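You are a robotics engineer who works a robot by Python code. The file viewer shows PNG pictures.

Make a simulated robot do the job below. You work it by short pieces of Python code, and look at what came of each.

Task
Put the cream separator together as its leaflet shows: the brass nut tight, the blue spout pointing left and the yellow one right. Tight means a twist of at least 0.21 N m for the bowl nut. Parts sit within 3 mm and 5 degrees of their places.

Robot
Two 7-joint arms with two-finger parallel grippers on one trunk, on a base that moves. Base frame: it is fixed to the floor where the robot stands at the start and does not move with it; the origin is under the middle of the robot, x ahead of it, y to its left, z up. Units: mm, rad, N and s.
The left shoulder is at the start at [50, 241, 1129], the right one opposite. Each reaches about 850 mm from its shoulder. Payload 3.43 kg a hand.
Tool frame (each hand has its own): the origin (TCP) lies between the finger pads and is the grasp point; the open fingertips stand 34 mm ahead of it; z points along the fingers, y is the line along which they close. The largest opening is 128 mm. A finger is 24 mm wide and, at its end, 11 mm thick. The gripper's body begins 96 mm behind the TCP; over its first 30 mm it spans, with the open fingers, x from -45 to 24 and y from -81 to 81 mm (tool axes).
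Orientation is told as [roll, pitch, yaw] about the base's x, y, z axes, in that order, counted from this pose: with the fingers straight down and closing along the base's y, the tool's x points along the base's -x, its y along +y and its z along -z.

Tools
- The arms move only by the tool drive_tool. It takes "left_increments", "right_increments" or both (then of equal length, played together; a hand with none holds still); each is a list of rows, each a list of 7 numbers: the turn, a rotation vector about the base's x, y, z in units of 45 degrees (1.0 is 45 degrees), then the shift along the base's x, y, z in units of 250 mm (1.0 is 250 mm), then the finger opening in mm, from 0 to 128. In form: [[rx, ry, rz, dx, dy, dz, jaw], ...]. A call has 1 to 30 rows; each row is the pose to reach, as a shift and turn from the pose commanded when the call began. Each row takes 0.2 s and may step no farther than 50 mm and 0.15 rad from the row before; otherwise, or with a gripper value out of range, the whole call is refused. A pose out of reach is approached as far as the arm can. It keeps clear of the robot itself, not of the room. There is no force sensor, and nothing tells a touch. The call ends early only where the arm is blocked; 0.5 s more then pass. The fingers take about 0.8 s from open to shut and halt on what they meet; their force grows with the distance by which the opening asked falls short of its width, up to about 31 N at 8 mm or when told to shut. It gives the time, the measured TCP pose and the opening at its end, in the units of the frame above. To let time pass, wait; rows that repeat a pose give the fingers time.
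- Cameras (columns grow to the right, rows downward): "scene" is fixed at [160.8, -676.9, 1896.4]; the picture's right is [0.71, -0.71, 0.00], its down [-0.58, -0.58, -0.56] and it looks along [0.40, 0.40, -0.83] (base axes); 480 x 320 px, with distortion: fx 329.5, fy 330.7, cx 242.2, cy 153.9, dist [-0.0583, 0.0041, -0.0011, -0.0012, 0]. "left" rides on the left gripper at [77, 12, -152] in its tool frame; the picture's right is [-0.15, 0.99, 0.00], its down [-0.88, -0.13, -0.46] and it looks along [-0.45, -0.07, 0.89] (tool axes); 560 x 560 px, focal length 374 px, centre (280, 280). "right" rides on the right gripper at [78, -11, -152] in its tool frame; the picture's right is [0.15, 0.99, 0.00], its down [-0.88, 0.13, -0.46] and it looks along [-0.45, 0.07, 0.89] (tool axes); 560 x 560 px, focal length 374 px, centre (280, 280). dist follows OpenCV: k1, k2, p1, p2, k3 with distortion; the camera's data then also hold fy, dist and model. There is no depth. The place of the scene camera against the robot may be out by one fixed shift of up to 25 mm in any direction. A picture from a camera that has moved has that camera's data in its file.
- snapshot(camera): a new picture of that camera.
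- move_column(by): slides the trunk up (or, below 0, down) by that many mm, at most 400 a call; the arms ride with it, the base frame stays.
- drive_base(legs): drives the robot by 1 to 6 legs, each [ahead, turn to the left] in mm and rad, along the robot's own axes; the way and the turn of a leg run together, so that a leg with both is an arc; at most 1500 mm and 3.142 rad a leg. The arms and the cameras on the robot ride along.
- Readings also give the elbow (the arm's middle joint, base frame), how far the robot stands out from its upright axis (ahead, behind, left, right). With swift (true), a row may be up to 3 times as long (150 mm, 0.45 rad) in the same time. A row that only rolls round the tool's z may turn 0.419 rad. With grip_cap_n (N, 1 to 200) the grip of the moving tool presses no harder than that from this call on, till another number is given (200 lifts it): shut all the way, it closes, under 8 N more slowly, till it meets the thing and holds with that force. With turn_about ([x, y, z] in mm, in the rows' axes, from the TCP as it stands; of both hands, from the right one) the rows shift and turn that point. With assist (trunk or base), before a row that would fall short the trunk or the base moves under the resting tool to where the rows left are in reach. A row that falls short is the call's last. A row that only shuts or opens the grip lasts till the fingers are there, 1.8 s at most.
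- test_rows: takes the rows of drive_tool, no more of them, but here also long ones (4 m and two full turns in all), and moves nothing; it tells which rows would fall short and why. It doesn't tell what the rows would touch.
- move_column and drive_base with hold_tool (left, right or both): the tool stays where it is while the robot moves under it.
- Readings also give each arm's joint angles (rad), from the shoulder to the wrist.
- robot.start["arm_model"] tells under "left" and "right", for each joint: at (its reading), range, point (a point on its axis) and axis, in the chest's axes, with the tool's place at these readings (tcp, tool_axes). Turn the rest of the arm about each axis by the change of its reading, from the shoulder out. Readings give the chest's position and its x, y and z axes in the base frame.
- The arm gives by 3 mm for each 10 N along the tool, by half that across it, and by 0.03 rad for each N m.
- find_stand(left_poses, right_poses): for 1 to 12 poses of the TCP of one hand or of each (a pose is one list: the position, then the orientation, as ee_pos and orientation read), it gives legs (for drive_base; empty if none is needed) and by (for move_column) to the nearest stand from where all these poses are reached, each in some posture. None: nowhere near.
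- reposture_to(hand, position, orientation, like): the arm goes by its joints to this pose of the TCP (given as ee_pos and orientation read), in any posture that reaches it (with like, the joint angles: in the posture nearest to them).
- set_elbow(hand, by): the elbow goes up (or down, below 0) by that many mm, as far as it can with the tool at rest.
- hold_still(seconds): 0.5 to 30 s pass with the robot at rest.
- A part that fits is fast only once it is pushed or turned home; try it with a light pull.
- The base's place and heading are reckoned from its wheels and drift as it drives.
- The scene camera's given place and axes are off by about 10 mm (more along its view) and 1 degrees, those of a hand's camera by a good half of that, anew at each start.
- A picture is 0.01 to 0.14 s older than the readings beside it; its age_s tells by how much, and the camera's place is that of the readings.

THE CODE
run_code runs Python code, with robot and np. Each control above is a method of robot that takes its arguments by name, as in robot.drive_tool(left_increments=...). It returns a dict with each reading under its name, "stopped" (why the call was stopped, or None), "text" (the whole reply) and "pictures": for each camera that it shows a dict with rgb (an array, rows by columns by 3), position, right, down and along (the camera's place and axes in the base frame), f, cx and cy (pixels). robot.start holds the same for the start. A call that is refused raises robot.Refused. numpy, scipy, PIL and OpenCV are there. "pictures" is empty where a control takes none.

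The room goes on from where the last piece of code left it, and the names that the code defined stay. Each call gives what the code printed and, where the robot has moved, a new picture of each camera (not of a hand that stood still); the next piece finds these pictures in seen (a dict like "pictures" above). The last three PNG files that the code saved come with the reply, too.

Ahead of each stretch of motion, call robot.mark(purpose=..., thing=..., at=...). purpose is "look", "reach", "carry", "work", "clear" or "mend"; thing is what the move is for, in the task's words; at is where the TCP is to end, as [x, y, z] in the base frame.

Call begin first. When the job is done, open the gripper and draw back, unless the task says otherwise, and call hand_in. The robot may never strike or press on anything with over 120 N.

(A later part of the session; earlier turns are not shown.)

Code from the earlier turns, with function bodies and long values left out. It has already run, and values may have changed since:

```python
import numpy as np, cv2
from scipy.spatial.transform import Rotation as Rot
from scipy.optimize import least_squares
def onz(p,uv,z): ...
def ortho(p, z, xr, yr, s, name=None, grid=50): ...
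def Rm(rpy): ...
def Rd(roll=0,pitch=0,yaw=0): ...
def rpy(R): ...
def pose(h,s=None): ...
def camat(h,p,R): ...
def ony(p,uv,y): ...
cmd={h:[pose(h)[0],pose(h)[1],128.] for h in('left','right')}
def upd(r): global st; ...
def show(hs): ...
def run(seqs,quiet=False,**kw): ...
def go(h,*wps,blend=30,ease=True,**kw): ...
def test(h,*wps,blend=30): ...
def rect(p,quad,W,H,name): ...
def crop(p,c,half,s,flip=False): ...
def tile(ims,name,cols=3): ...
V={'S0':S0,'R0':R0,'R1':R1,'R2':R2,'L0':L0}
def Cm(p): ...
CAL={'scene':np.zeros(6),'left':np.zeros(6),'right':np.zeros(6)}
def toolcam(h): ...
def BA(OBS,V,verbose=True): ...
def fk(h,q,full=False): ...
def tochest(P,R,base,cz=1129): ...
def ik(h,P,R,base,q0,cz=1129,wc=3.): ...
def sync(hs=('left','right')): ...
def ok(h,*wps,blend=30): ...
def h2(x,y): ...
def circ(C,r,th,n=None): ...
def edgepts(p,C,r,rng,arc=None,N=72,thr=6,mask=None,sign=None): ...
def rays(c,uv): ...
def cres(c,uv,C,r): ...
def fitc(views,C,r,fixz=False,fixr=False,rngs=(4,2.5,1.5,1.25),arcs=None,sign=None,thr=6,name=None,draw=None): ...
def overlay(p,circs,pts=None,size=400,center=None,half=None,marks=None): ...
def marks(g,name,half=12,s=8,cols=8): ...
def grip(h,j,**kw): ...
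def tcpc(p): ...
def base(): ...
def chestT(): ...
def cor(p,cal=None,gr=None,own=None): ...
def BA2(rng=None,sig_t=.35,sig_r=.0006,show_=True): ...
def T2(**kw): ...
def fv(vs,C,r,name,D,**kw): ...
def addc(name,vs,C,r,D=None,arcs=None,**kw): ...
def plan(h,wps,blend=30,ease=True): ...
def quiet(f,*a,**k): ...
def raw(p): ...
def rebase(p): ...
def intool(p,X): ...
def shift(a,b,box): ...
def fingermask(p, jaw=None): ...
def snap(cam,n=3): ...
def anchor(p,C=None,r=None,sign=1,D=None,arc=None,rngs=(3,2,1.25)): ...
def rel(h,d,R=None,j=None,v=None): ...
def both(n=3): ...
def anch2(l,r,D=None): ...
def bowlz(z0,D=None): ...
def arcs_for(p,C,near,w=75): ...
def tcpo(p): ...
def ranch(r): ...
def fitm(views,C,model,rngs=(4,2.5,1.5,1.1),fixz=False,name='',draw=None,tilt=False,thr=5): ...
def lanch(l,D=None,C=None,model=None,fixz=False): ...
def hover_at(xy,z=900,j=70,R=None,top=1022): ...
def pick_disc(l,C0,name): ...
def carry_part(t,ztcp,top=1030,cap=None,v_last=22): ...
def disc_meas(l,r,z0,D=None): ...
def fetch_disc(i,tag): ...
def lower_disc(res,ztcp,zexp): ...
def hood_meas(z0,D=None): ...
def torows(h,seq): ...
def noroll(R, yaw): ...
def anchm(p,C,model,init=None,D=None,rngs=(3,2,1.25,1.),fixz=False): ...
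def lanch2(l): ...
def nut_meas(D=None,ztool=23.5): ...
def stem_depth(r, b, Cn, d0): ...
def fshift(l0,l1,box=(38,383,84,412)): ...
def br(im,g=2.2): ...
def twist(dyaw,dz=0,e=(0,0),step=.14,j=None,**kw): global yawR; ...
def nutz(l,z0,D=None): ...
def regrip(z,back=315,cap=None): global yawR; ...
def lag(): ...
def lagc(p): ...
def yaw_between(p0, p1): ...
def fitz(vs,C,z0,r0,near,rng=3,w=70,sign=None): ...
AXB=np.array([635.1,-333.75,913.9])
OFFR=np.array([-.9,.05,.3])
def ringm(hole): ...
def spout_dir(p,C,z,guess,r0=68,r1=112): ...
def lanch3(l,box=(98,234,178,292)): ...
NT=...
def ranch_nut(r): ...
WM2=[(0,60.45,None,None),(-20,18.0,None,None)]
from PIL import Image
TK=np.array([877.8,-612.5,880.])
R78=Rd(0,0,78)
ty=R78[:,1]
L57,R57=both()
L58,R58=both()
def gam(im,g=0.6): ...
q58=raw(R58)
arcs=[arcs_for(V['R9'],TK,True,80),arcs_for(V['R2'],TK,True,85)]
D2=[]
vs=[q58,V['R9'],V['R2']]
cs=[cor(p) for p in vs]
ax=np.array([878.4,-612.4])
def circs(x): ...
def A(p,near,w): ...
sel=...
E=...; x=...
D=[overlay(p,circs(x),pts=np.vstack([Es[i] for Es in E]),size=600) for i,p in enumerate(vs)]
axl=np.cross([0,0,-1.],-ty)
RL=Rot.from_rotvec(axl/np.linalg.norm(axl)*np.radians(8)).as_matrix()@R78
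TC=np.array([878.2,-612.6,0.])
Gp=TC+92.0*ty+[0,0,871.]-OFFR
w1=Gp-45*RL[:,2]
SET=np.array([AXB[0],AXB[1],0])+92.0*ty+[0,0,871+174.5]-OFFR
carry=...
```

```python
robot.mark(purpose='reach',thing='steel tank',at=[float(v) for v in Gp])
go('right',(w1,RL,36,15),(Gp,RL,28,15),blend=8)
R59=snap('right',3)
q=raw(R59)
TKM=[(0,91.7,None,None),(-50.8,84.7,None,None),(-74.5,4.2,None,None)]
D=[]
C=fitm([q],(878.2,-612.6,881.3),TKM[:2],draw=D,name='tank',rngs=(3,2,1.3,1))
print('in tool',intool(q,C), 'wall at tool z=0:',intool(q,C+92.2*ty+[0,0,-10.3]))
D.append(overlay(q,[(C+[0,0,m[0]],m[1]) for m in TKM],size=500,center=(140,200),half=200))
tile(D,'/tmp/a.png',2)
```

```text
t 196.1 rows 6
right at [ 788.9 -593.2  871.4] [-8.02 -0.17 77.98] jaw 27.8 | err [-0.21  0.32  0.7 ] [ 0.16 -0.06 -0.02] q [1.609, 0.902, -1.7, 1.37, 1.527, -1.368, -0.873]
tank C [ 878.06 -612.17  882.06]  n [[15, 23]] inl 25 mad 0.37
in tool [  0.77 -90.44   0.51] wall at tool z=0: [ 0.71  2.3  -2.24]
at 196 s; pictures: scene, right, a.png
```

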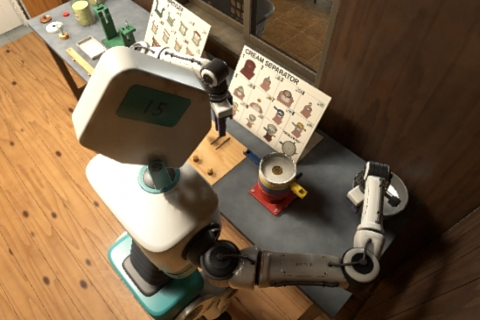

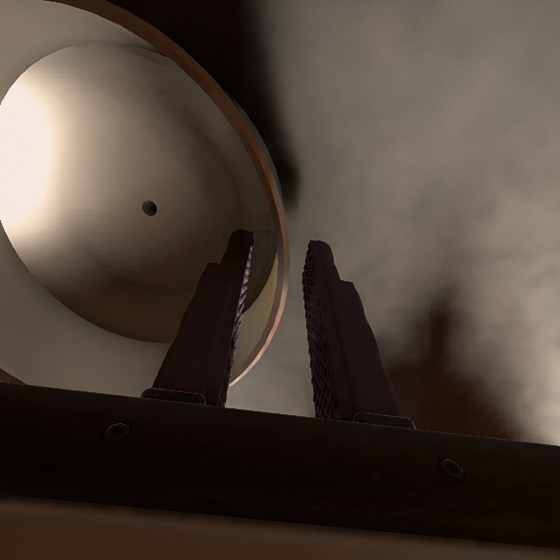

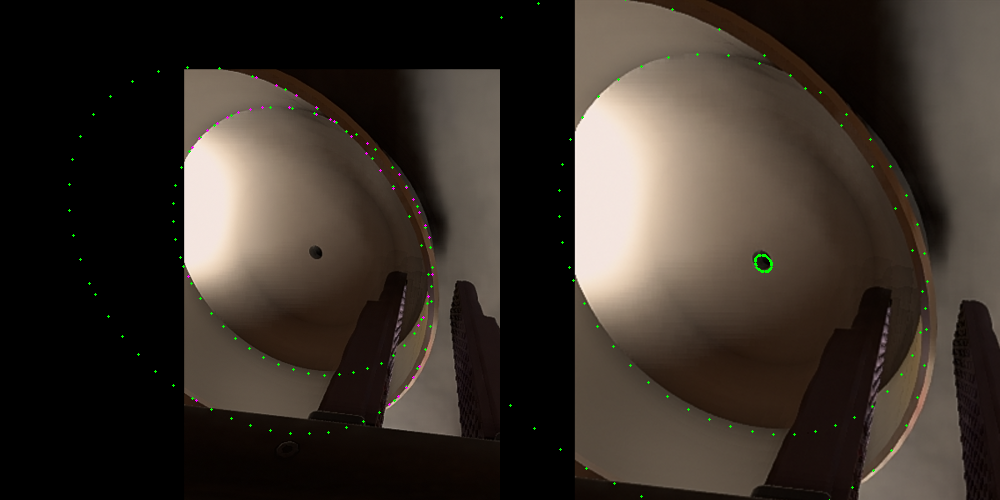

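```python
def gamp(p,g=0.55):
    q=dict(p);q['rgb']=gam(p['rgb'],g);return q
R59=snap('right',8)
q=gamp(raw(R59));D=[]
print(tcpo(q)[0],cmd['right'][0]+OFFR)
q8=gamp(raw(R58))
for qq in (q8,q):
    Co,ro,E=fitc([qq],(878.2,-612.6,806.5),4.2,fixz=True,rngs=(4,2,1.3,1),name='outlet',draw=D,sign=1)
    Cc,rc,E=fitc([qq],np.r_[Co[:2],830.5],84.7,fixz=True,rngs=(5,3,2,1.3,1),name='crease',draw=D,thr=3)
    Ci,ri,E=fitc([qq],np.r_[Co[:2],881.3],91.7,fixz=True,fixr=True,rngs=(3,2,1.3,1),name='inner rim',draw=D,thr=3)
tile(D,'/tmp/a.png',3)
Image.fromarray(crop(q,(160,200),200,2.5)).save('/tmp/b.png')
```

```text
[ 790.55 -592.84  869.87] [ 788.21 -593.47  871.  ]
outlet C [ 878.73 -612.73  806.5 ] r 4.66 n [72] inl 72 mad 0.06
crease C [ 878.34 -613.01  830.5 ] r 84.38 n [59] inl 55 mad 0.14
inner rim C [ 878.51 -612.67  881.3 ] r 91.70 n [39] inl 24 mad 0.28
outlet C [ 879.15 -613.52  806.5 ] r 4.70 n [72] inl 72 mad 0.10
crease C [ 878.26 -613.98  830.5 ] r 83.33 n [43] inl 36 mad 0.13
inner rim C [ 879.72 -613.5   881.3 ] r 91.70 n [20] inl 12 mad 0.41
at 196 s; pictures: a.png, b.png
```

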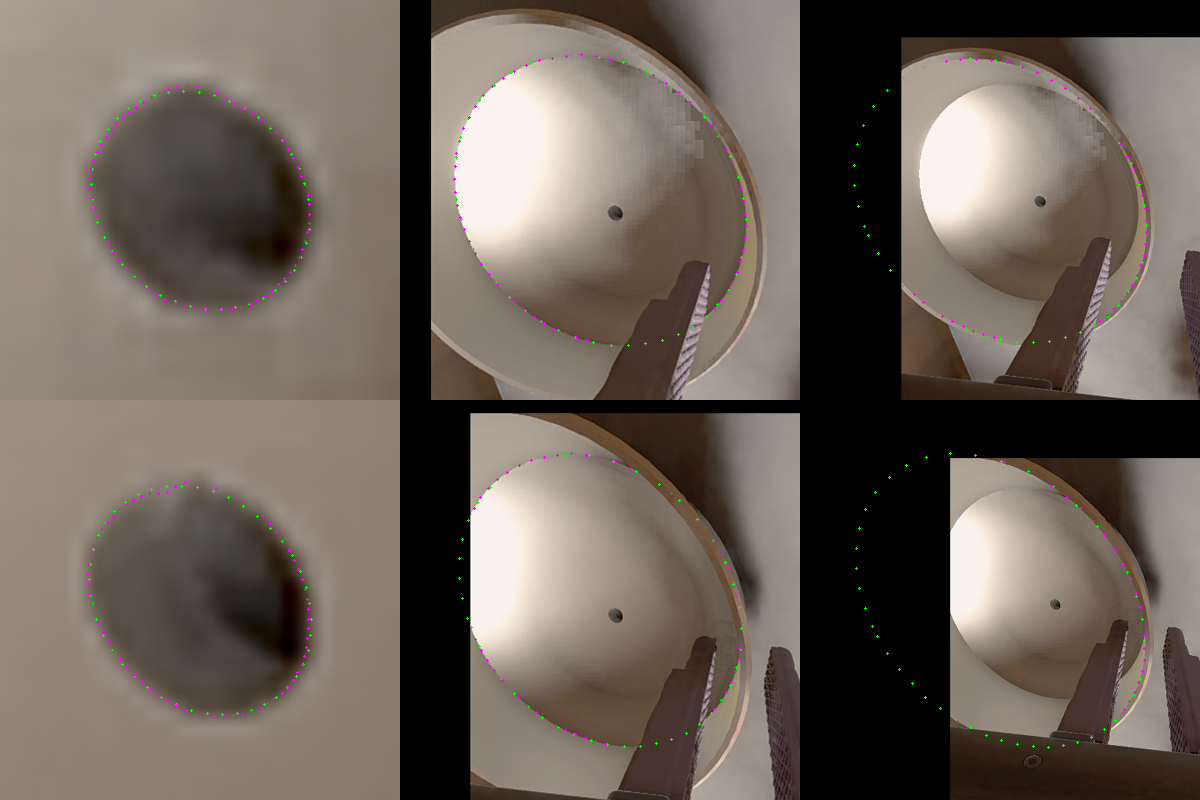

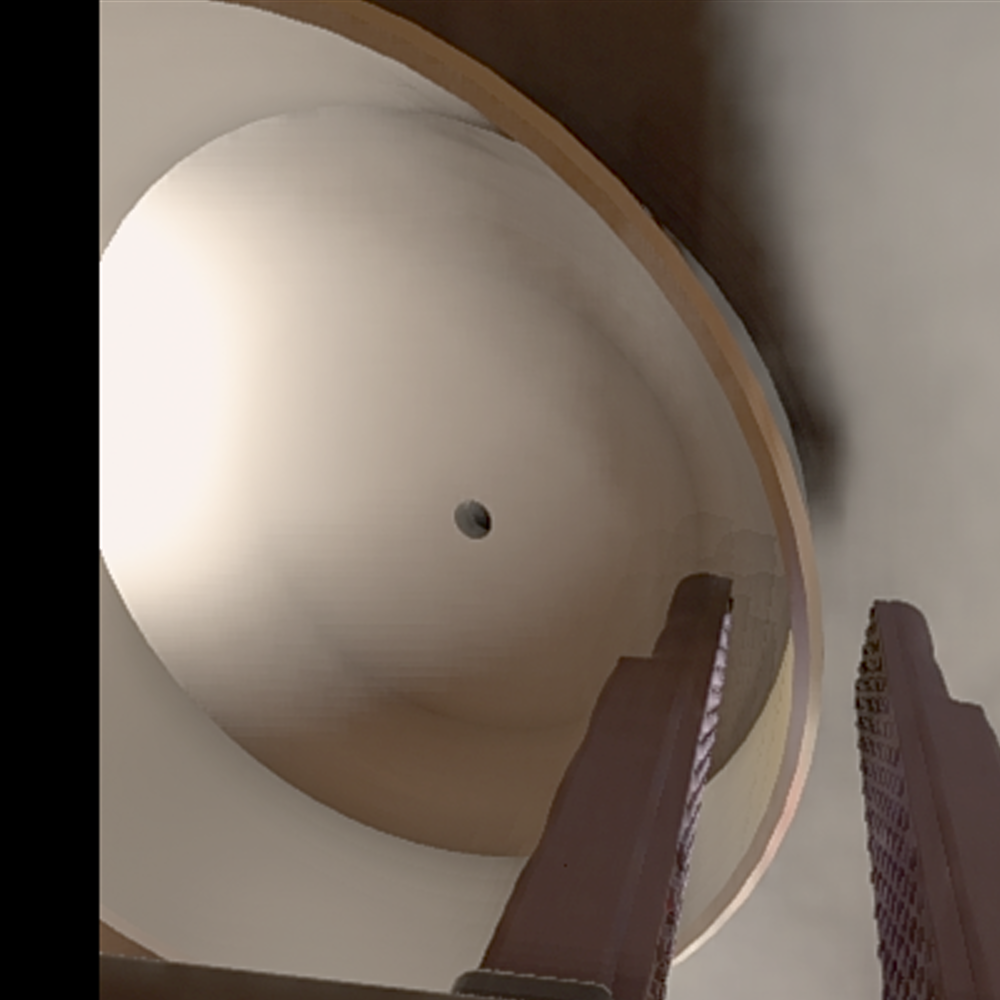

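```python
grip('right',0)
R60=snap('right',8)
def tankfit(p,C0,name='tank',draw=None,rngs=(5,3,2,1.3,1),tilt=True):
    q=gamp(p)
    return fitm([q],C0,TKM,rngs=rngs,name=name,draw=draw,tilt=tilt,thr=3)
TKM=[(0,91.7,None,None),(-50.8,84.5,None,None),(-74.8,4.68,None,1)]
D=[]
for p in (R58,R59,R60):
    C=tankfit(raw(p),(878.8,-613,880),draw=D)
    print(intool(raw(p),C))
tile(D,'/tmp/a.png',3)
```

```text
t 197.1 rows 1
right at [ 788.9 -593.1  871.5] [-7.91 -0.17 77.98] jaw 3.4 | err [-0.21  0.42  0.8 ] [ 0.19  0.06 -0.02] q [1.609, 0.901, -1.7, 1.368, 1.529, -1.37, -0.874]
tank C [ 878.52 -612.55  880.49] ('tilt', array([-0.15, -0.25])) n [[39, 58, 72]] inl 156 mad 0.23
[  0.35 -92.88  58.01]
tank C [ 880.11 -612.99  878.94] ('tilt', array([ 0.04, -0.21])) n [[23, 40, 72]] inl 106 mad 0.18
[  1.16 -92.16   3.9 ]
tank C [ 877.26 -614.54  880.46] ('tilt', array([-0.47,  0.02])) n [[3, 13, 58]] inl 72 mad 0.08
[  3.81 -91.63   3.24]
at 197 s; pictures: scene, right, a.png
```

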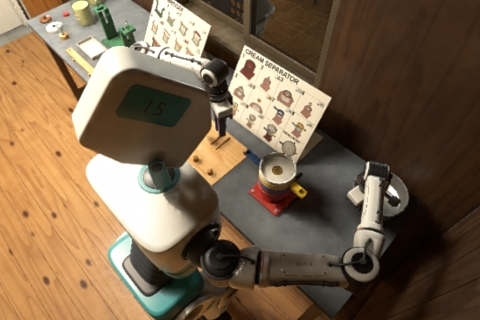

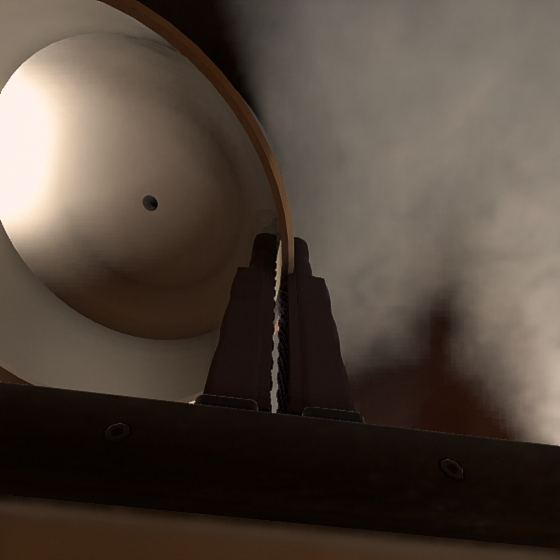

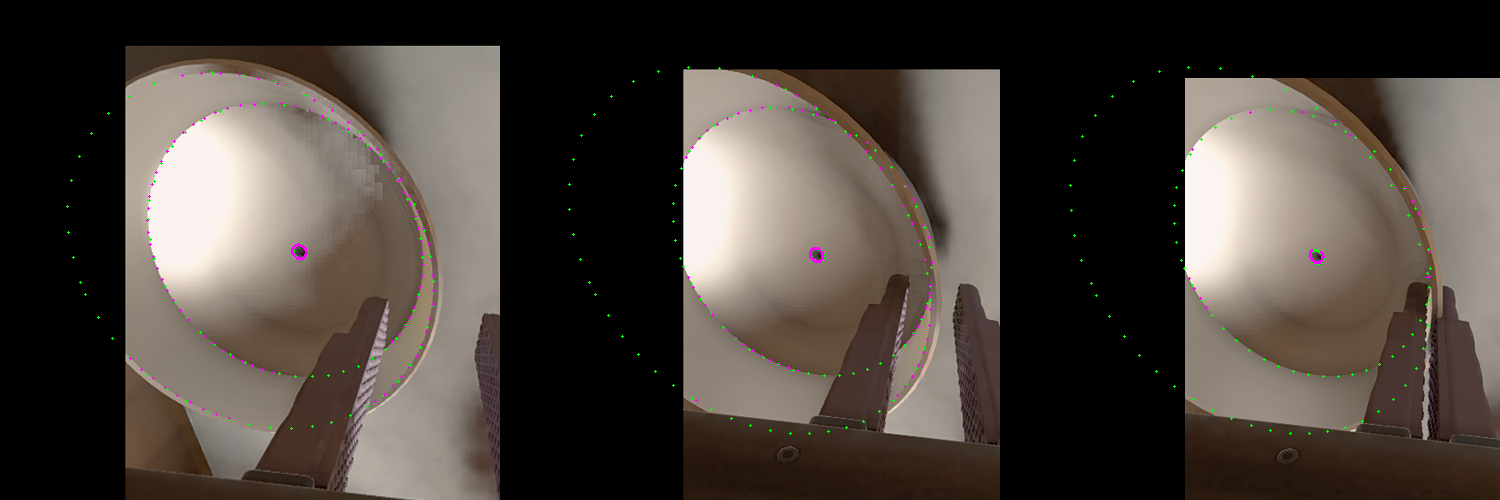

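```python
robot.mark(purpose='carry',thing='steel tank',at=[float(v) for v in SET])
go('right',(Gp+[-6,2,35],RL,0,12))
R61=snap('right',8)
print(R61['mask'].shape,R61['mask'].dtype,R61['mask'].mean())
Image.fromarray(np.hstack([gam(R60['rgb']),gam(R61['rgb']),np.dstack([R61['mask'].astype(np.uint8)*255]*3)])).save('/tmp/a.png')
```

```text
t 198.2 rows 4
right at [ 782.5 -591.7  907.8] [-7.85  0.06 78.04] jaw 3.4 | err [-0.61 -0.18  2.1 ] [-0.02  0.16  0.04] q [1.665, 0.918, -1.669, 1.401, 1.543, -1.454, -0.866]
(560, 560) uint8 0.3624075255102041
at 198 s; pictures: scene, right, a.png
```

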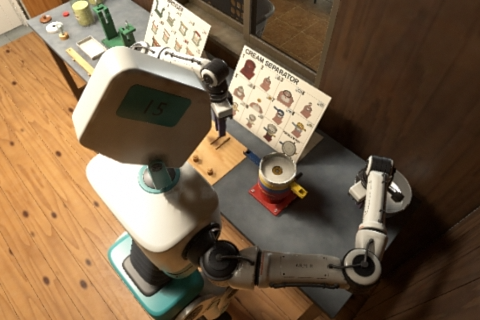

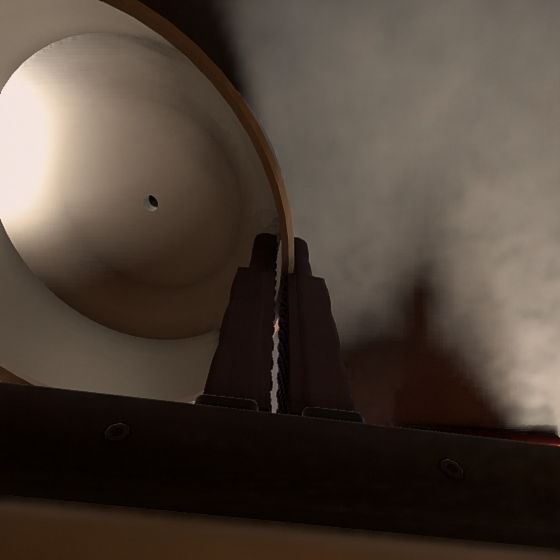

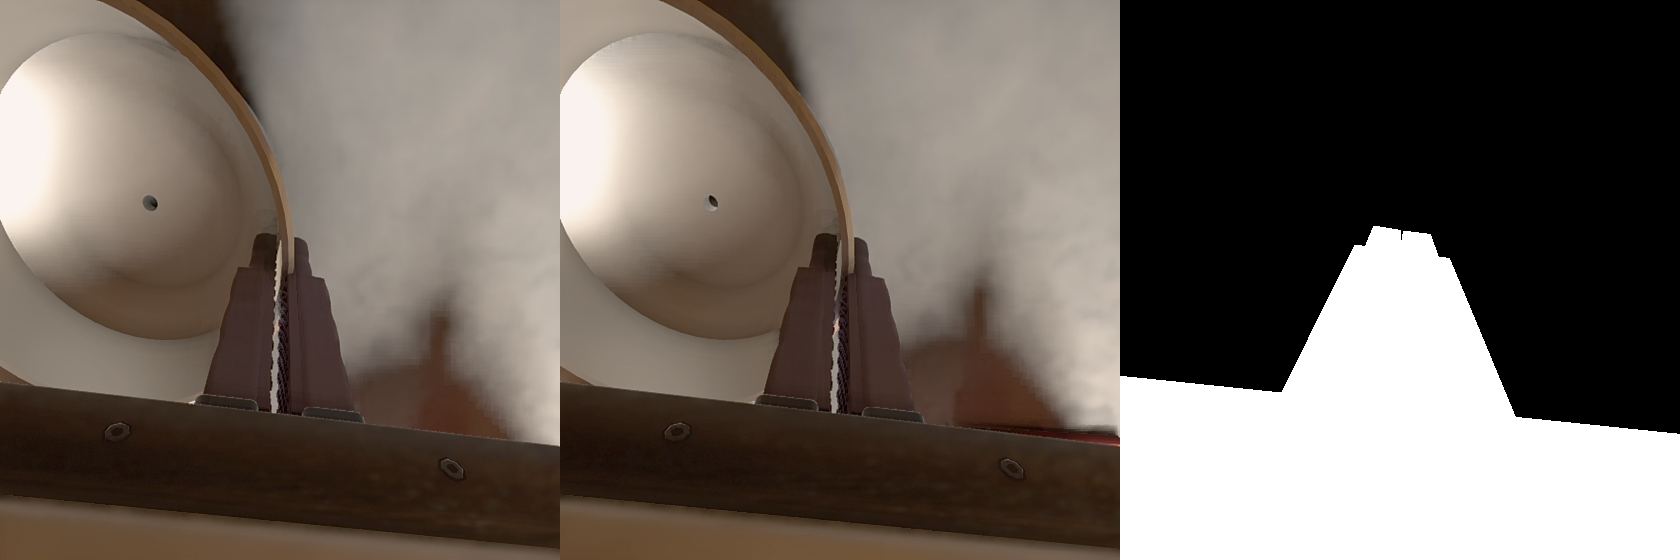

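```python
def tankpose(p,Ct,Rt,rngs=(4,2.5,1.5,1.1),draw=None,model=None,name=''):
    """pose of the tank in the tool frame from a right-camera picture. Ct: rim centre (tool), Rt: tank axes (tool)"""
    model=model or TKM
    q=gamp(raw(p));P,R=tcpo(q);c=cor(q)
    x=np.zeros(5)
    def cam(x):
        Rw=R@Rt@Rot.from_rotvec([x[3],x[4],0]).as_matrix();Cw=P+R@(Ct+x[:3])
        k=dict(c);k['position']=Rw.T@(c['position']-Cw)
        for n in('right','down','along'): k[n]=Rw.T@c[n]
        k['hand']='id';k.pop('grp',None);k.pop('own',None);return k
    CAL['id']=np.zeros(6)
    for rng in rngs:
        k=cam(x)
        E=[edgepts(k,np.array([0,0,m[0]]),m[1],rng,sign=m[3],mask=p['mask'],thr=2.5,N=144 if m[1]>20 else 24) for m in model]
        def f(x):
            k=cam(x);return np.concatenate([cres(k,e,np.array([0,0,m[0]]),m[1]) for m,e in zip(model,E) if len(e)])
        s=least_squares(f,x,loss='cauchy',f_scale=.3,x_scale=[1,1,1,.02,.02]);x=s.x
    Ct2=Ct+x[:3];Rt2=Rt@Rot.from_rotvec([x[3],x[4],0]).as_matrix()
    print(name,'C',Ct2,'foot',Ct2-76*Rt2[:,2],'up(world,cmd)',np.degrees((cmd['right'][1]@Rt2[:,2])[:2]),[len(e) for e in E],'mad %.2f'%np.median(abs(s.fun)))
    if draw is not None: draw.append(overlay(cam(x),[(np.array([0,0,m[0]]),m[1]) for m in model],pts=np.vstack(E),size=600,center=(150,190),half=200))
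    return Ct2,Rt2
D=[]
Rt0=RL.T
o59=tankpose(R59,np.array([1.16,-92.16,3.9]),Rt0,draw=D,name='59')
o60=tankpose(R60,np.array([4.3,-91.6,3.9]),Rt0,draw=D,name='60')
o61=tankpose(R61,*o60,draw=D,name='61',model=TKM[:2])
tile(D,'/tmp/a.png',3)
```

```text
59 C [  1.16 -92.02   4.15] foot [  1.56 -81.34  79.39] up(world,cmd) [0.14 0.28] [49, 81, 23] mad 0.13
60 C [  5.04 -90.91   2.68] foot [  5.28 -80.54  77.97] up(world,cmd) [-0.12  0.2 ] [27, 73, 24] mad 0.13
61 C [  5.14 -90.9    2.81] foot [  5.39 -80.51  78.1 ] up(world,cmd) [-0.1   0.21] [27, 74] mad 0.12
at 198 s; pictures: a.png
```

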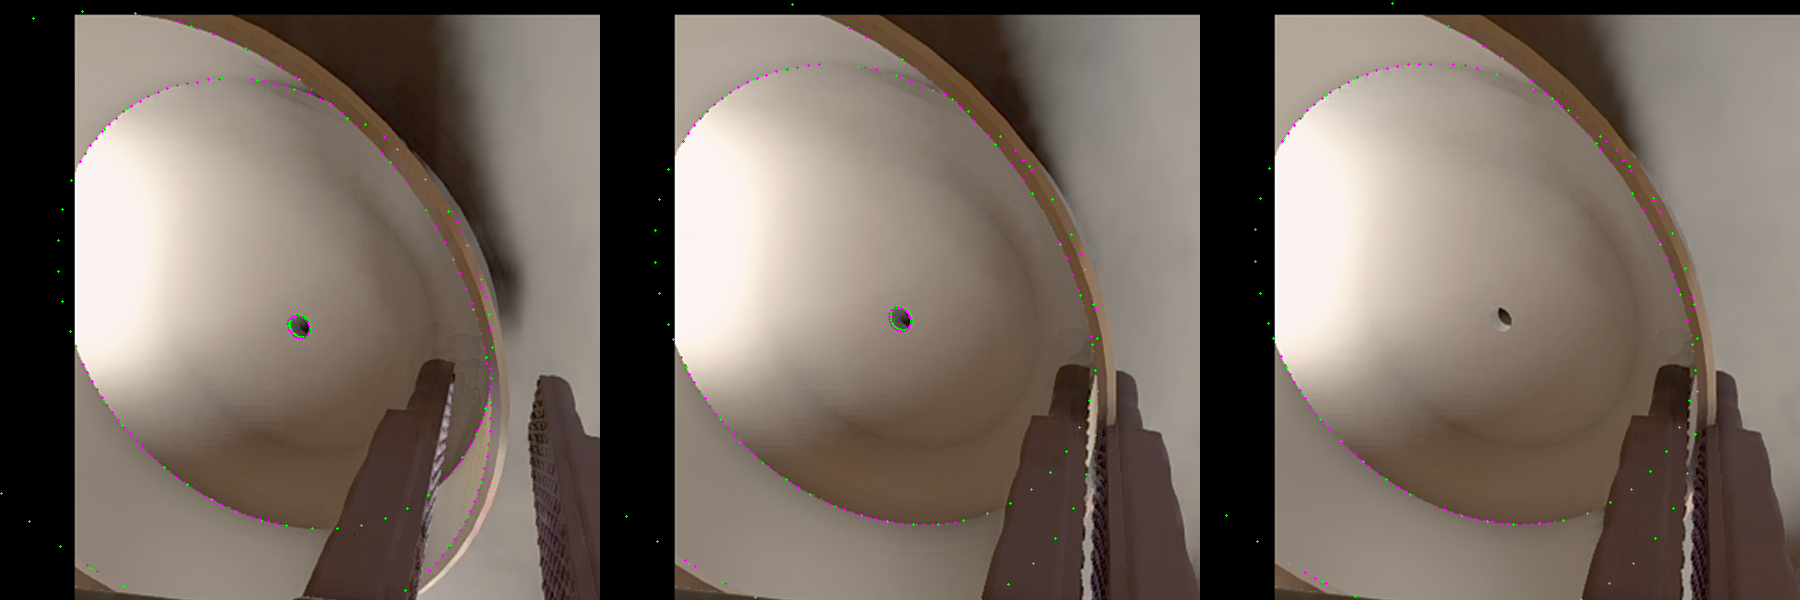

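```python
footT=o61[0]-76*o61[1][:,2]
SET=np.array([AXB[0],AXB[1],979.7])-RL@footT-OFFR
print(SET)
carry=[((752,-565,1020),RL,0,35),((680,-480,1080),RL,0,40),((575,-345,1082),RL,0,35),(SET+[0,0,16],RL,0,18)]
s=plan('right',carry,30,True)
for p_,R_,j_ in s:
    f_=p_+R_@footT
    print(np.round(p_),np.round(f_),'dist to axis %.0f'%np.linalg.norm(f_[:2]-AXB[:2]))
if ok('right',*carry):
    robot.mark(purpose='carry',thing='steel tank',at=[float(v) for v in SET])
    go('right',*carry)
    L62,R62=both(6)
    Image.fromarray(np.hstack([L62['rgb'],gam(R62['rgb'],.7)])).save('/tmp/a.png')
```

```text
[ 548.5  -309.7  1045.53]
[ 779. -588.  921.] [ 866. -612.  855.] dist to axis 362
[ 770. -581.  953.] [ 858. -605.  887.] dist to axis 351
[ 762. -573.  984.] [ 849. -597.  918.] dist to axis 340
[ 752. -564. 1013.] [ 839. -588.  947.] dist to axis 326
[ 734. -543. 1035.] [ 821. -567.  969.] dist to axis 298
[ 712. -518. 1053.] [ 799. -542.  987.] dist to axis 265
[ 690. -492. 1071.] [ 778. -516. 1005.] dist to axis 231
[ 669. -466. 1080.] [ 757. -490. 1013.] dist to axis 198
[ 649. -440. 1081.] [ 736. -464. 1014.] dist to axis 165
[ 628. -414. 1081.] [ 716. -438. 1015.] dist to axis 132
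[ 608. -387. 1081.] [ 695. -411. 1015.] dist to axis 98
[ 588. -361. 1082.] [ 675. -385. 1015.] dist to axis 65
[ 572. -341. 1078.] [ 660. -365. 1012.] dist to axis 40
[ 562. -328. 1072.] [ 650. -352. 1006.] dist to axis 23
[ 553. -315. 1065.] [ 640. -339.  999.] dist to axis 8
[ 549. -310. 1062.] [ 636. -334.  995.] dist to axis 1
TEST: every row is in reach
t 201.8 rows 16
right at [ 547.1 -309.  1063. ] [-7.85  0.06 78.04] jaw 3.1 | err [-1.4   0.7   1.47] [-0.02  0.16  0.04] q [2.065, 0.485, -1.47, 2.077, 1.984, -1.676, 0.272]
at 202 s; pictures: scene, right, a.png
```

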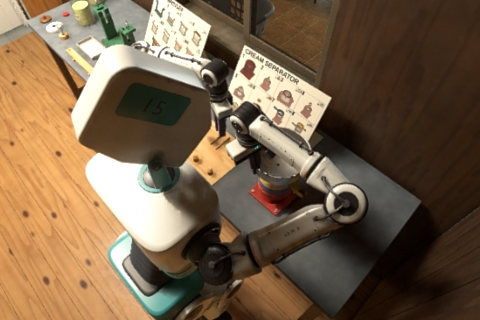

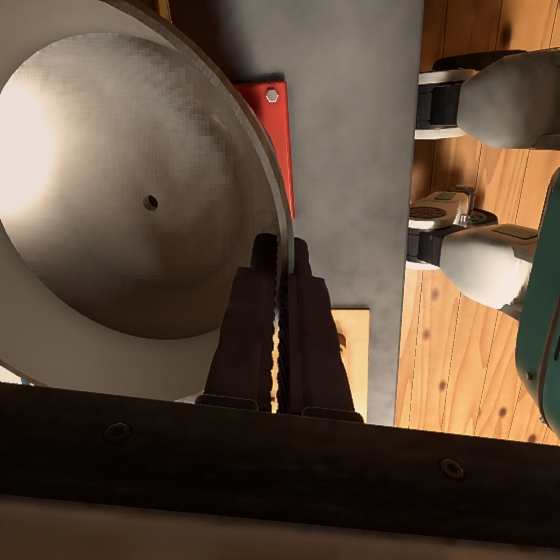

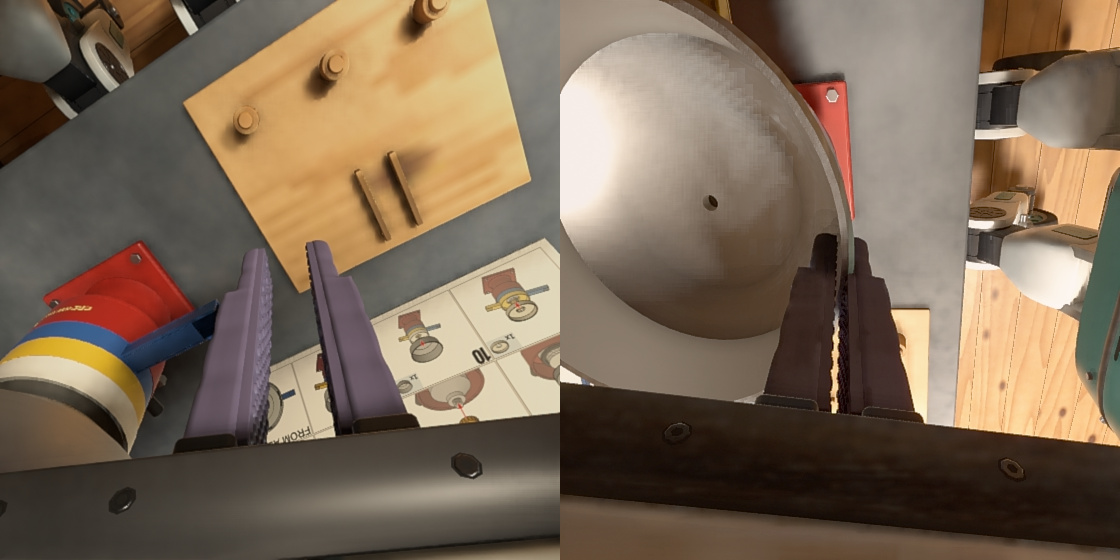

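```python
o62=tankpose(R62,*o61,name='62',model=TKM[:2])
q=raw(R62);P,R=tcpo(q)
print('foot by reading',P+R@(o62[0]-76*o62[1][:,2]),'tilt',np.degrees((R@o62[1][:,2])[:2]))
a=lanch3(L62)
Cg=P+R@o62[0]
ims=[overlay(gamp(a,.7),[(Cg+[0,0,-51],88.5),(Cg+[0,0,-76],60.4),(np.array(AXB)+[0,0,65.8],60.45),(np.array(AXB)+[0,0,65.8],57)],size=900,center=(80,400),half=90),crop(gamp(a,.7),(80,400),90,5)]
tile(ims,'/tmp/a.png',2)
ims=[crop(R62,(272,96),20,10),crop(R57,(355,131),20,10),crop(L57,(56,302),20,10),crop(V['R9'],(423,254),20,10)]
tile(ims,'/tmp/b.png',4)
```

```text
62 C [  5.21 -90.94   2.8 ] foot [  5.44 -80.49  78.08] up(world,cmd) [-0.06  0.19] [27, 80] mad 0.12
foot by reading [ 635.61 -332.13  995.22] tilt [0.16 0.26]
at 202 s; pictures: a.png, b.png
```

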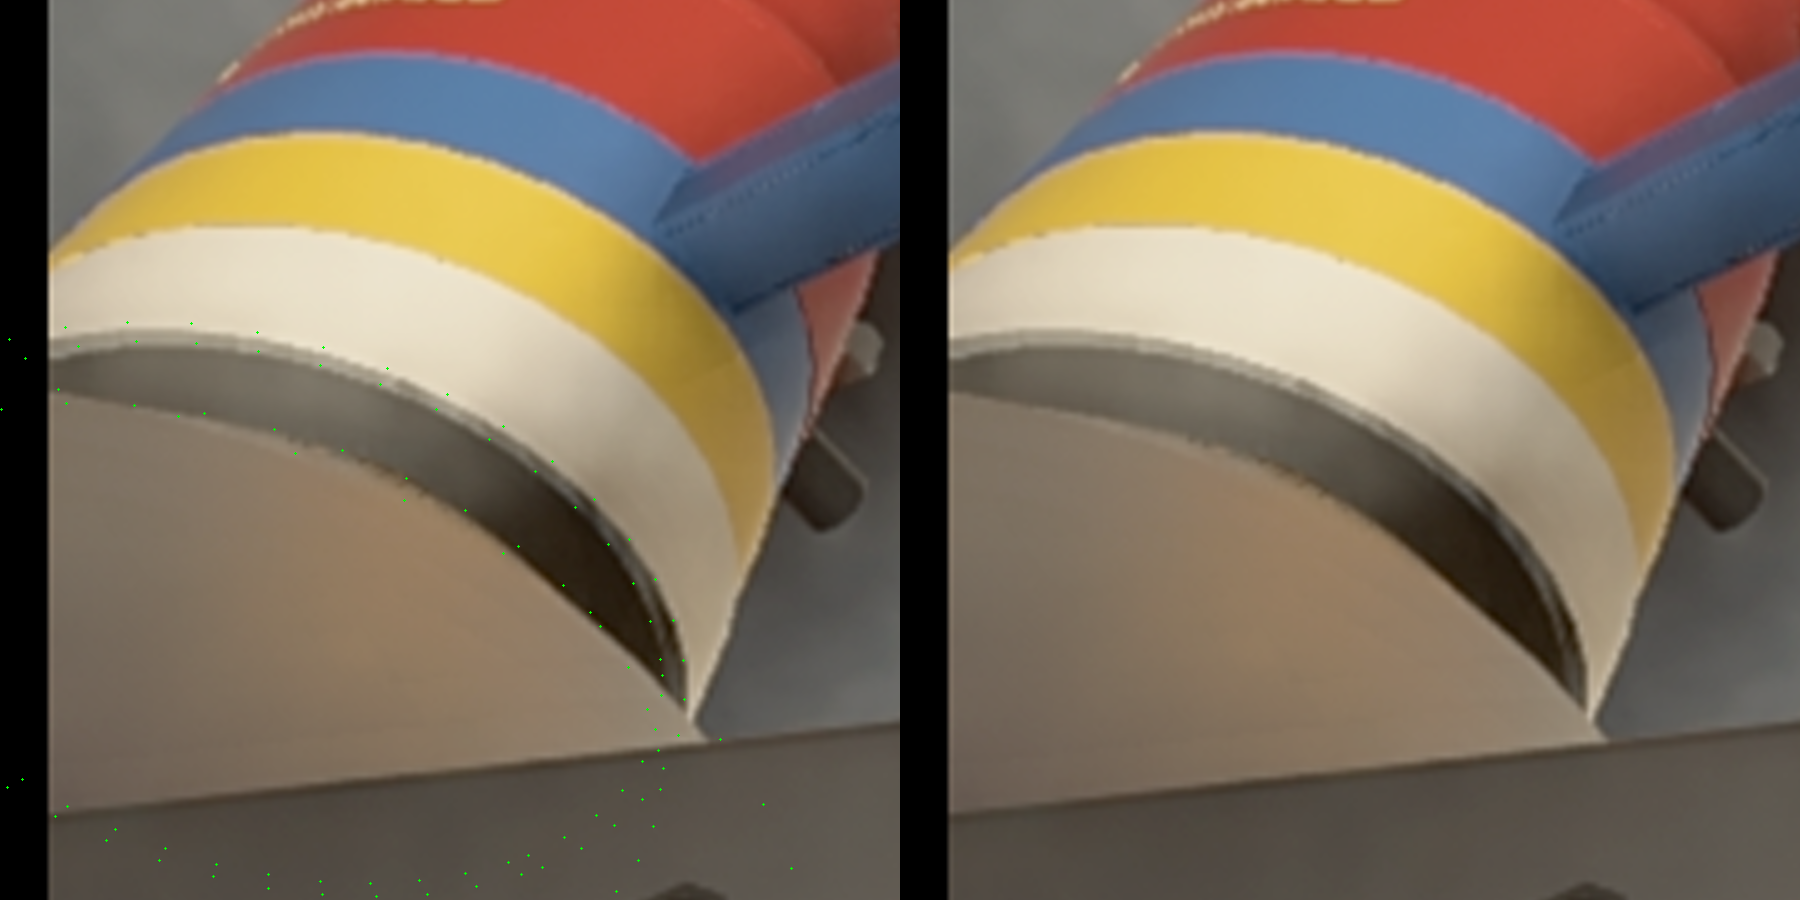

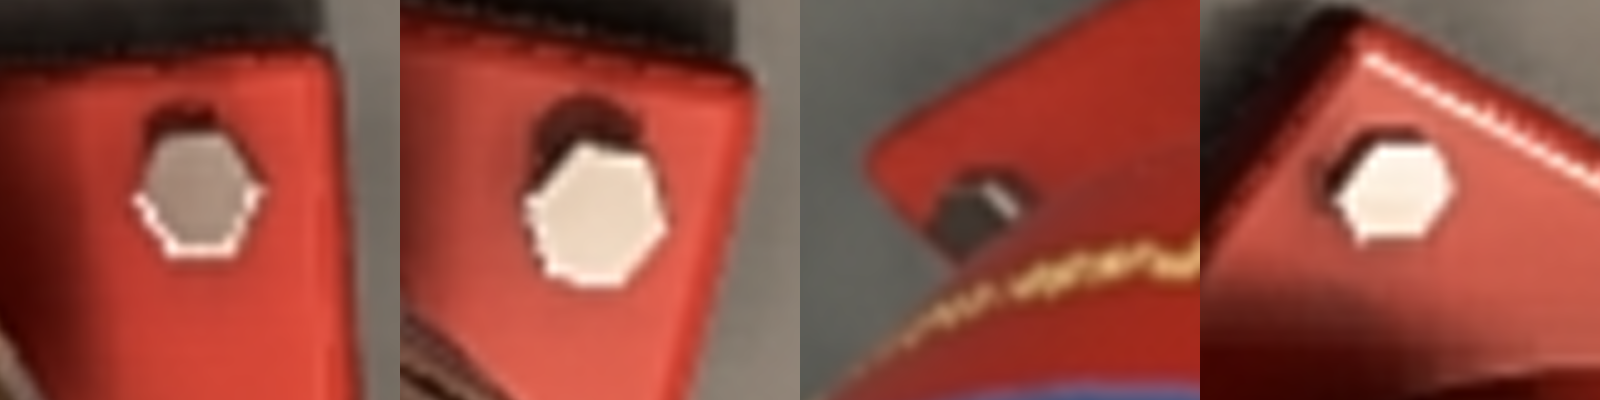

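```python
def nutanch(r):
    q=raw(r);P=tcpo(q)[0];q['own']=np.zeros(6)
    Cf=fitm([q],NT,[(0,7.7,None,1)],fixz=True,rngs=(4,2.5,1.5,1.1),name='nut+');q['own'][:2]=(NT-Cf)[:2]
    return q
q57=nutanch(R57)
Cw=fitm([q57],(635.1,-333.75,979.7),WM2,name='white 57')
q57['own'][2]=979.7-Cw[2]
Cf=fitm([q57],NT,[(0,7.7,None,1)],fixz=True,rngs=(2.5,1.5,1.1),name='nut+');q57['own'][:2]+=(NT-Cf)[:2]
Cw=fitm([q57],(635.1,-333.75,979.7),WM2,name='white 57')
uv57=(355-20+19.5,131-20+21.4);uv9=(423-20+19.6,254-20+19.1);uv62=(272-20+20.0,96-20+19.4);uvL=(56-20+17.5,302-20+22.0)
for z in (812,815,818,821):
    print(z,onz(cor(q57),uv57,z),onz(cor(V['R9']),uv9,z),onz(cor(lanch3(L57)),uvL,z),onz(cor(raw(R62)),uv62,z))
print(onz(cor(q57),(230,110),816))
D=[]
for r_,dz_ in ((88.5,-51),(89.5,-51),(88,-52)):
    fitm([gamp(a,.7)],Cg,[(dz_,r_,'near',None)],fixz=True,rngs=(3,2,1.3,1),thr=2,name='left crease',draw=D)
print(Cg)
tile(D,'/tmp/a.png',3)
```

```text
nut+ C [ 636.26 -332.05  957.74]  n [[72]] inl 72 mad 0.05
white 57 C [ 636.12 -333.93  980.57]  n [[60, 72]] inl 103 mad 0.30
nut+ C [ 635.24 -334.14  957.74]  n [[72]] inl 72 mad 0.07
white 57 C [ 636.05 -333.57  979.7 ]  n [[60, 72]] inl 103 mad 0.30
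812 [ 584.25 -391.45  812.  ] [ 584.83 -389.1   812.  ] [ 583.9  -394.29  812.  ] [ 585.81 -390.09  812.  ]
815 [ 584.83 -391.63  815.  ] [ 584.31 -390.78  815.  ] [ 583.33 -391.63  815.  ] [ 585.33 -390.03  815.  ]
818 [ 585.41 -391.82  818.  ] [ 583.8  -392.45  818.  ] [ 582.76 -388.97  818.  ] [ 584.84 -389.97  818.  ]
821 [ 585.98 -392.    821.  ] [ 583.28 -394.13  821.  ] [ 582.18 -386.31  821.  ] [ 584.36 -389.91  821.  ]
[ 687.44 -389.68  816.  ]
left crease C [ 629.26 -332.79 1071.23]  n [[9]] inl 7 mad 0.14
left crease C [ 628.02 -333.75 1071.23]  n [[9]] inl 5 mad 0.23
left crease C [ 630.32 -333.43 1071.23]  n [[6]] inl 5 mad 0.13
[ 635.82 -331.77 1071.23]
at 202 s; pictures: a.png
```

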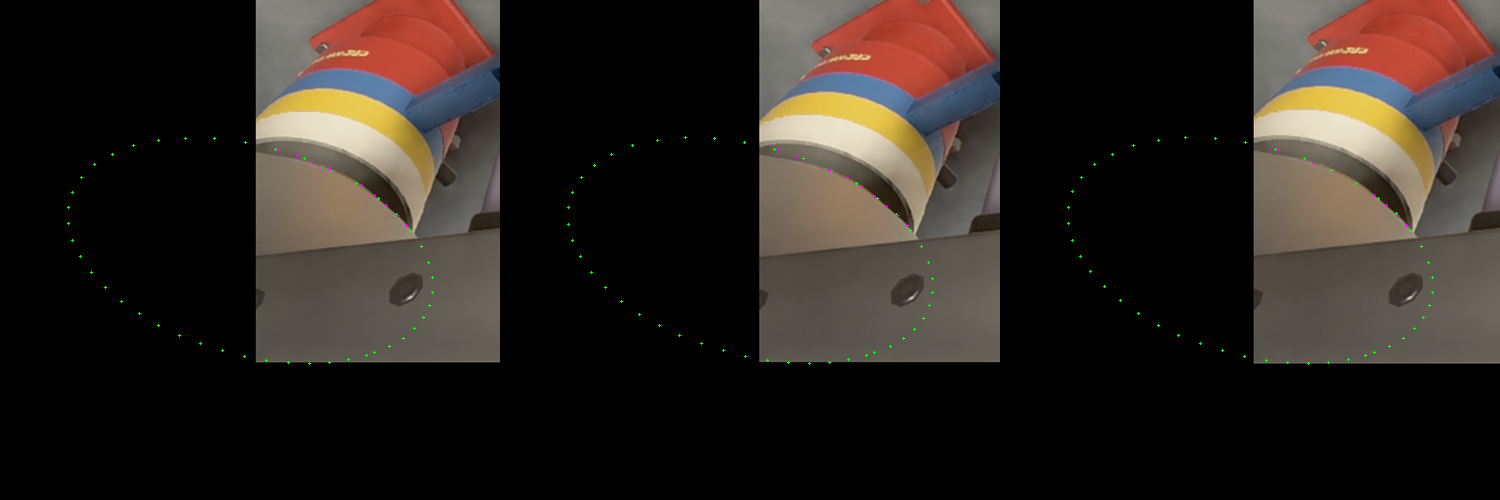

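```python
dx,dy=0.6,-0.2
robot.mark(purpose='carry',thing='steel tank',at=[float(v) for v in cmd['right'][0]+[dx,dy,-17.5]])
go('right',rel('right',(dx,dy,-8),v=5),rel('right',(dx,dy,-17.5),v=3.5),blend=0)
L63,R63=both(6)
o63=tankpose(R63,*o62,name='63',model=TKM[:2])
q=raw(R63);P,R=tcpo(q)
print('foot by reading',P+R@(o63[0]-76*o63[1][:,2]),'tilt',np.degrees((R@o63[1][:,2])[:2]))
a=lanch3(L63);Cg=np.array([635.5,-333.6,1055.7])
ims=[overlay(gamp(a,.7),[(Cg+[0,0,-51],88.5),(np.array(AXB)+[0,0,65.8],60.45)],size=900,center=(80,400),half=90),crop(gamp(a,.7),(80,400),90,5)]
tile(ims,'/tmp/a.png',2)
```

```text
t 203.2 rows 6
right at [ 548.  -310.8 1046.2] [-8.31 -0.29 77.92] jaw 3.1 | err [-1.1  -0.9   2.17] [ 0.22 -0.36 -0.08] q [2.039, 0.492, -1.489, 2.114, 1.943, -1.649, 0.291]
63 C [  5.25 -90.95   2.77] foot [  5.48 -80.46  78.05] up(world,cmd) [-0.03  0.18] [28, 78] mad 0.11
foot by reading [ 635.99 -334.73  980.48] tilt [-0.3   0.19]
at 203 s; pictures: scene, right, a.png
```

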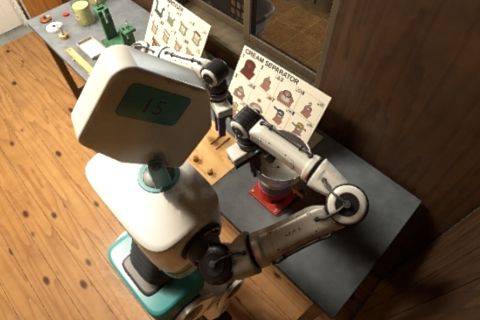

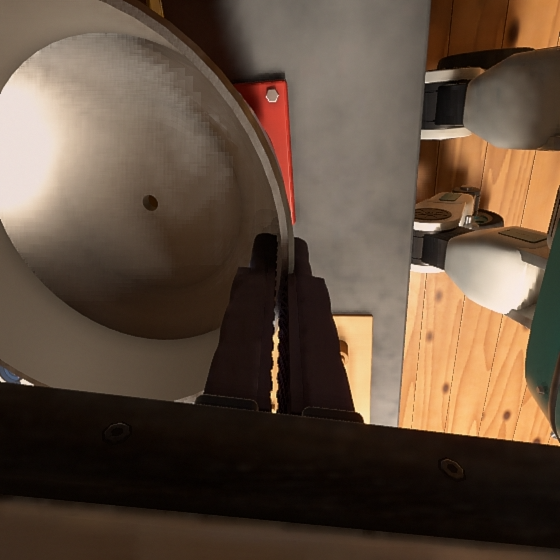

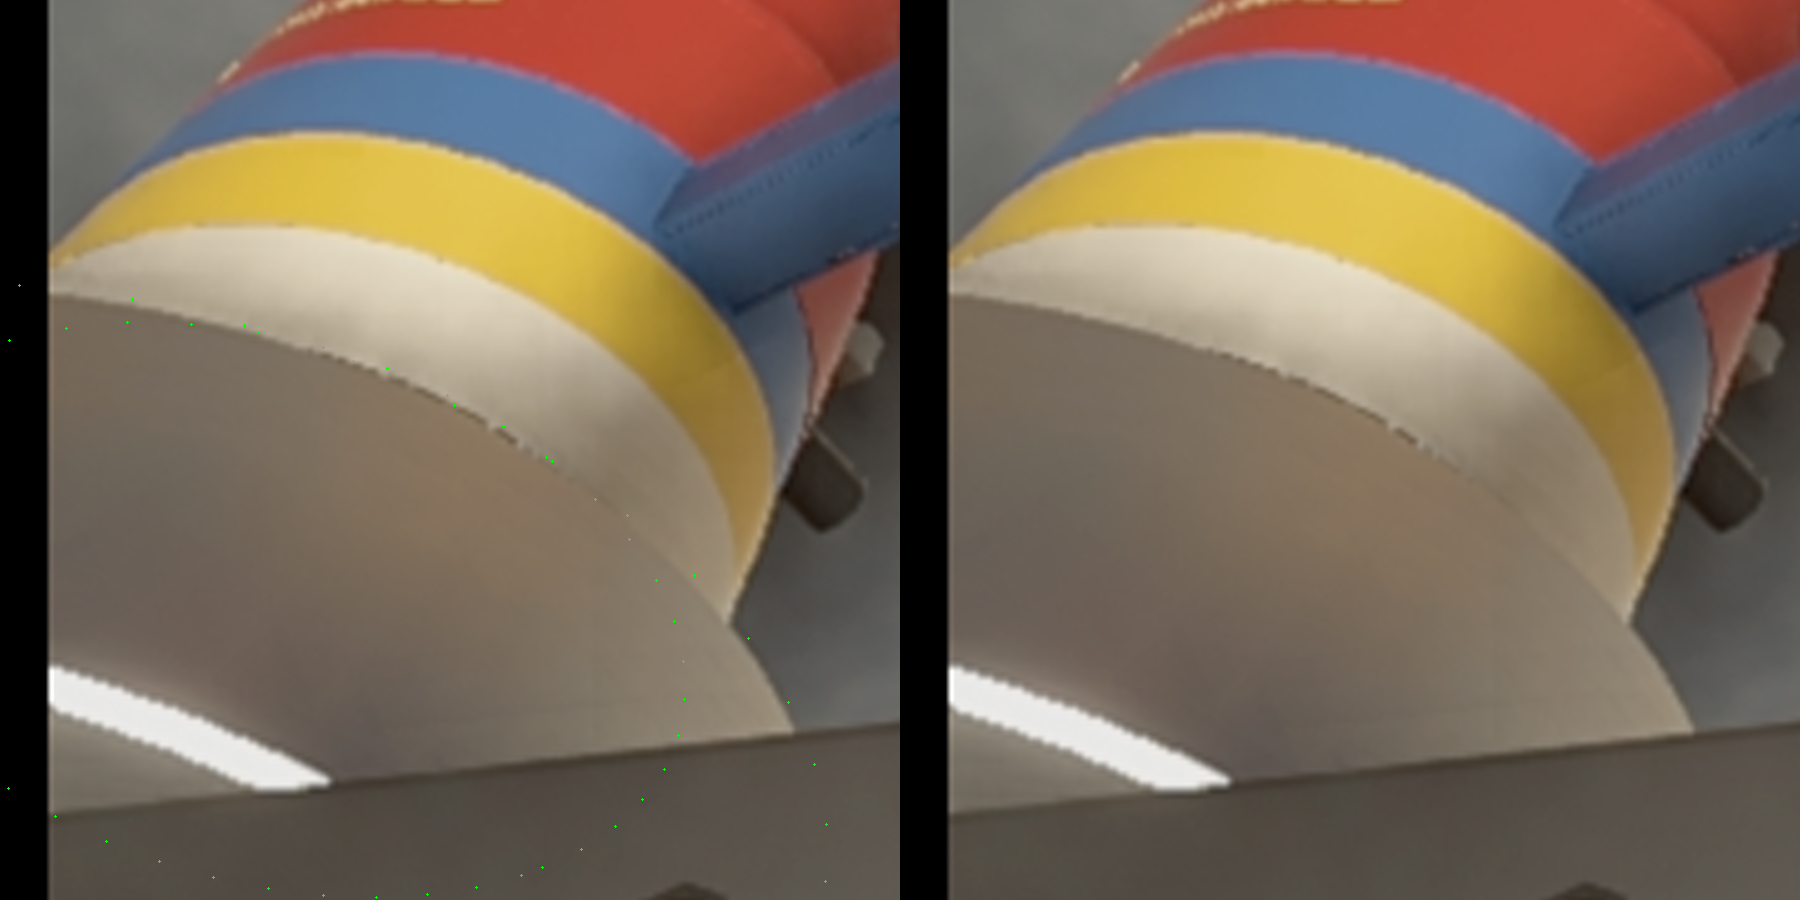

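```python
def crease_z(l,z0,xy=(635.5,-333.6),r=88.5,draw=None):
    a=gamp(lanch3(l),.7);c=cor(a);z=z0
    for rng in (4,2.5,1.5):
        E=edgepts(a,np.r_[xy,z],r,rng,arcs_for(a,np.r_[xy,z],True,60),N=360,thr=2,mask=a['mask'])
        s=least_squares(lambda v:cres(c,E,np.r_[xy,v[0]],r),[z],loss='cauchy',f_scale=.3);z=s.x[0]
    if draw is not None: draw.append(overlay(a,[(np.r_[xy,z],r)],pts=E,size=700,center=(80,400),half=90))
    return z,len(E),np.median(abs(s.fun))
D=[]
print(crease_z(L62,1020,draw=D),crease_z(L63,1004.7,draw=D))
# bolt anchor in R63
ims=[crop(R63,(272,96),20,10)]
tile(D,'/tmp/a.png',2);tile(ims,'/tmp/b.png',1)
def blobc(p,c,half=10):
    im=p['rgb'].astype(float)[c[1]-half:c[1]+half+1,c[0]-half:c[0]+half+1]
    w=np.clip((im[...,1]-90)/50,0,1);yy,xx=np.mgrid[-half:half+1,-half:half+1]
    return np.array(c)+[(w*xx).sum()/w.sum(),(w*yy).sum()/w.sum()]
for p,o in ((R62,o62),(R63,o63)):
    q=raw(p);P,R=tcpo(q);uv=blobc(p,(272,96));B=onz(cor(q),uv,815);f_=P+R@(o[0]-76*o[1][:,2])
    print(uv,B,f_,'anchored',f_[:2]+np.array([584.3,-391.3])-B[:2])
```

```text
(np.float64(1019.4573153737348), 32, np.float64(0.4542974672381432)) (np.float64(1005.6142044419674), 57, np.float64(0.2961742643509729))
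[271.92  95.73] [ 585.42 -389.76  815.  ] [ 635.61 -332.13  995.22] anchored [ 634.49 -333.67]
[271.87  95.8 ] [ 584.76 -391.68  815.  ] [ 635.99 -334.73  980.48] anchored [ 635.53 -334.34]
at 203 s; pictures: a.png, b.png
```

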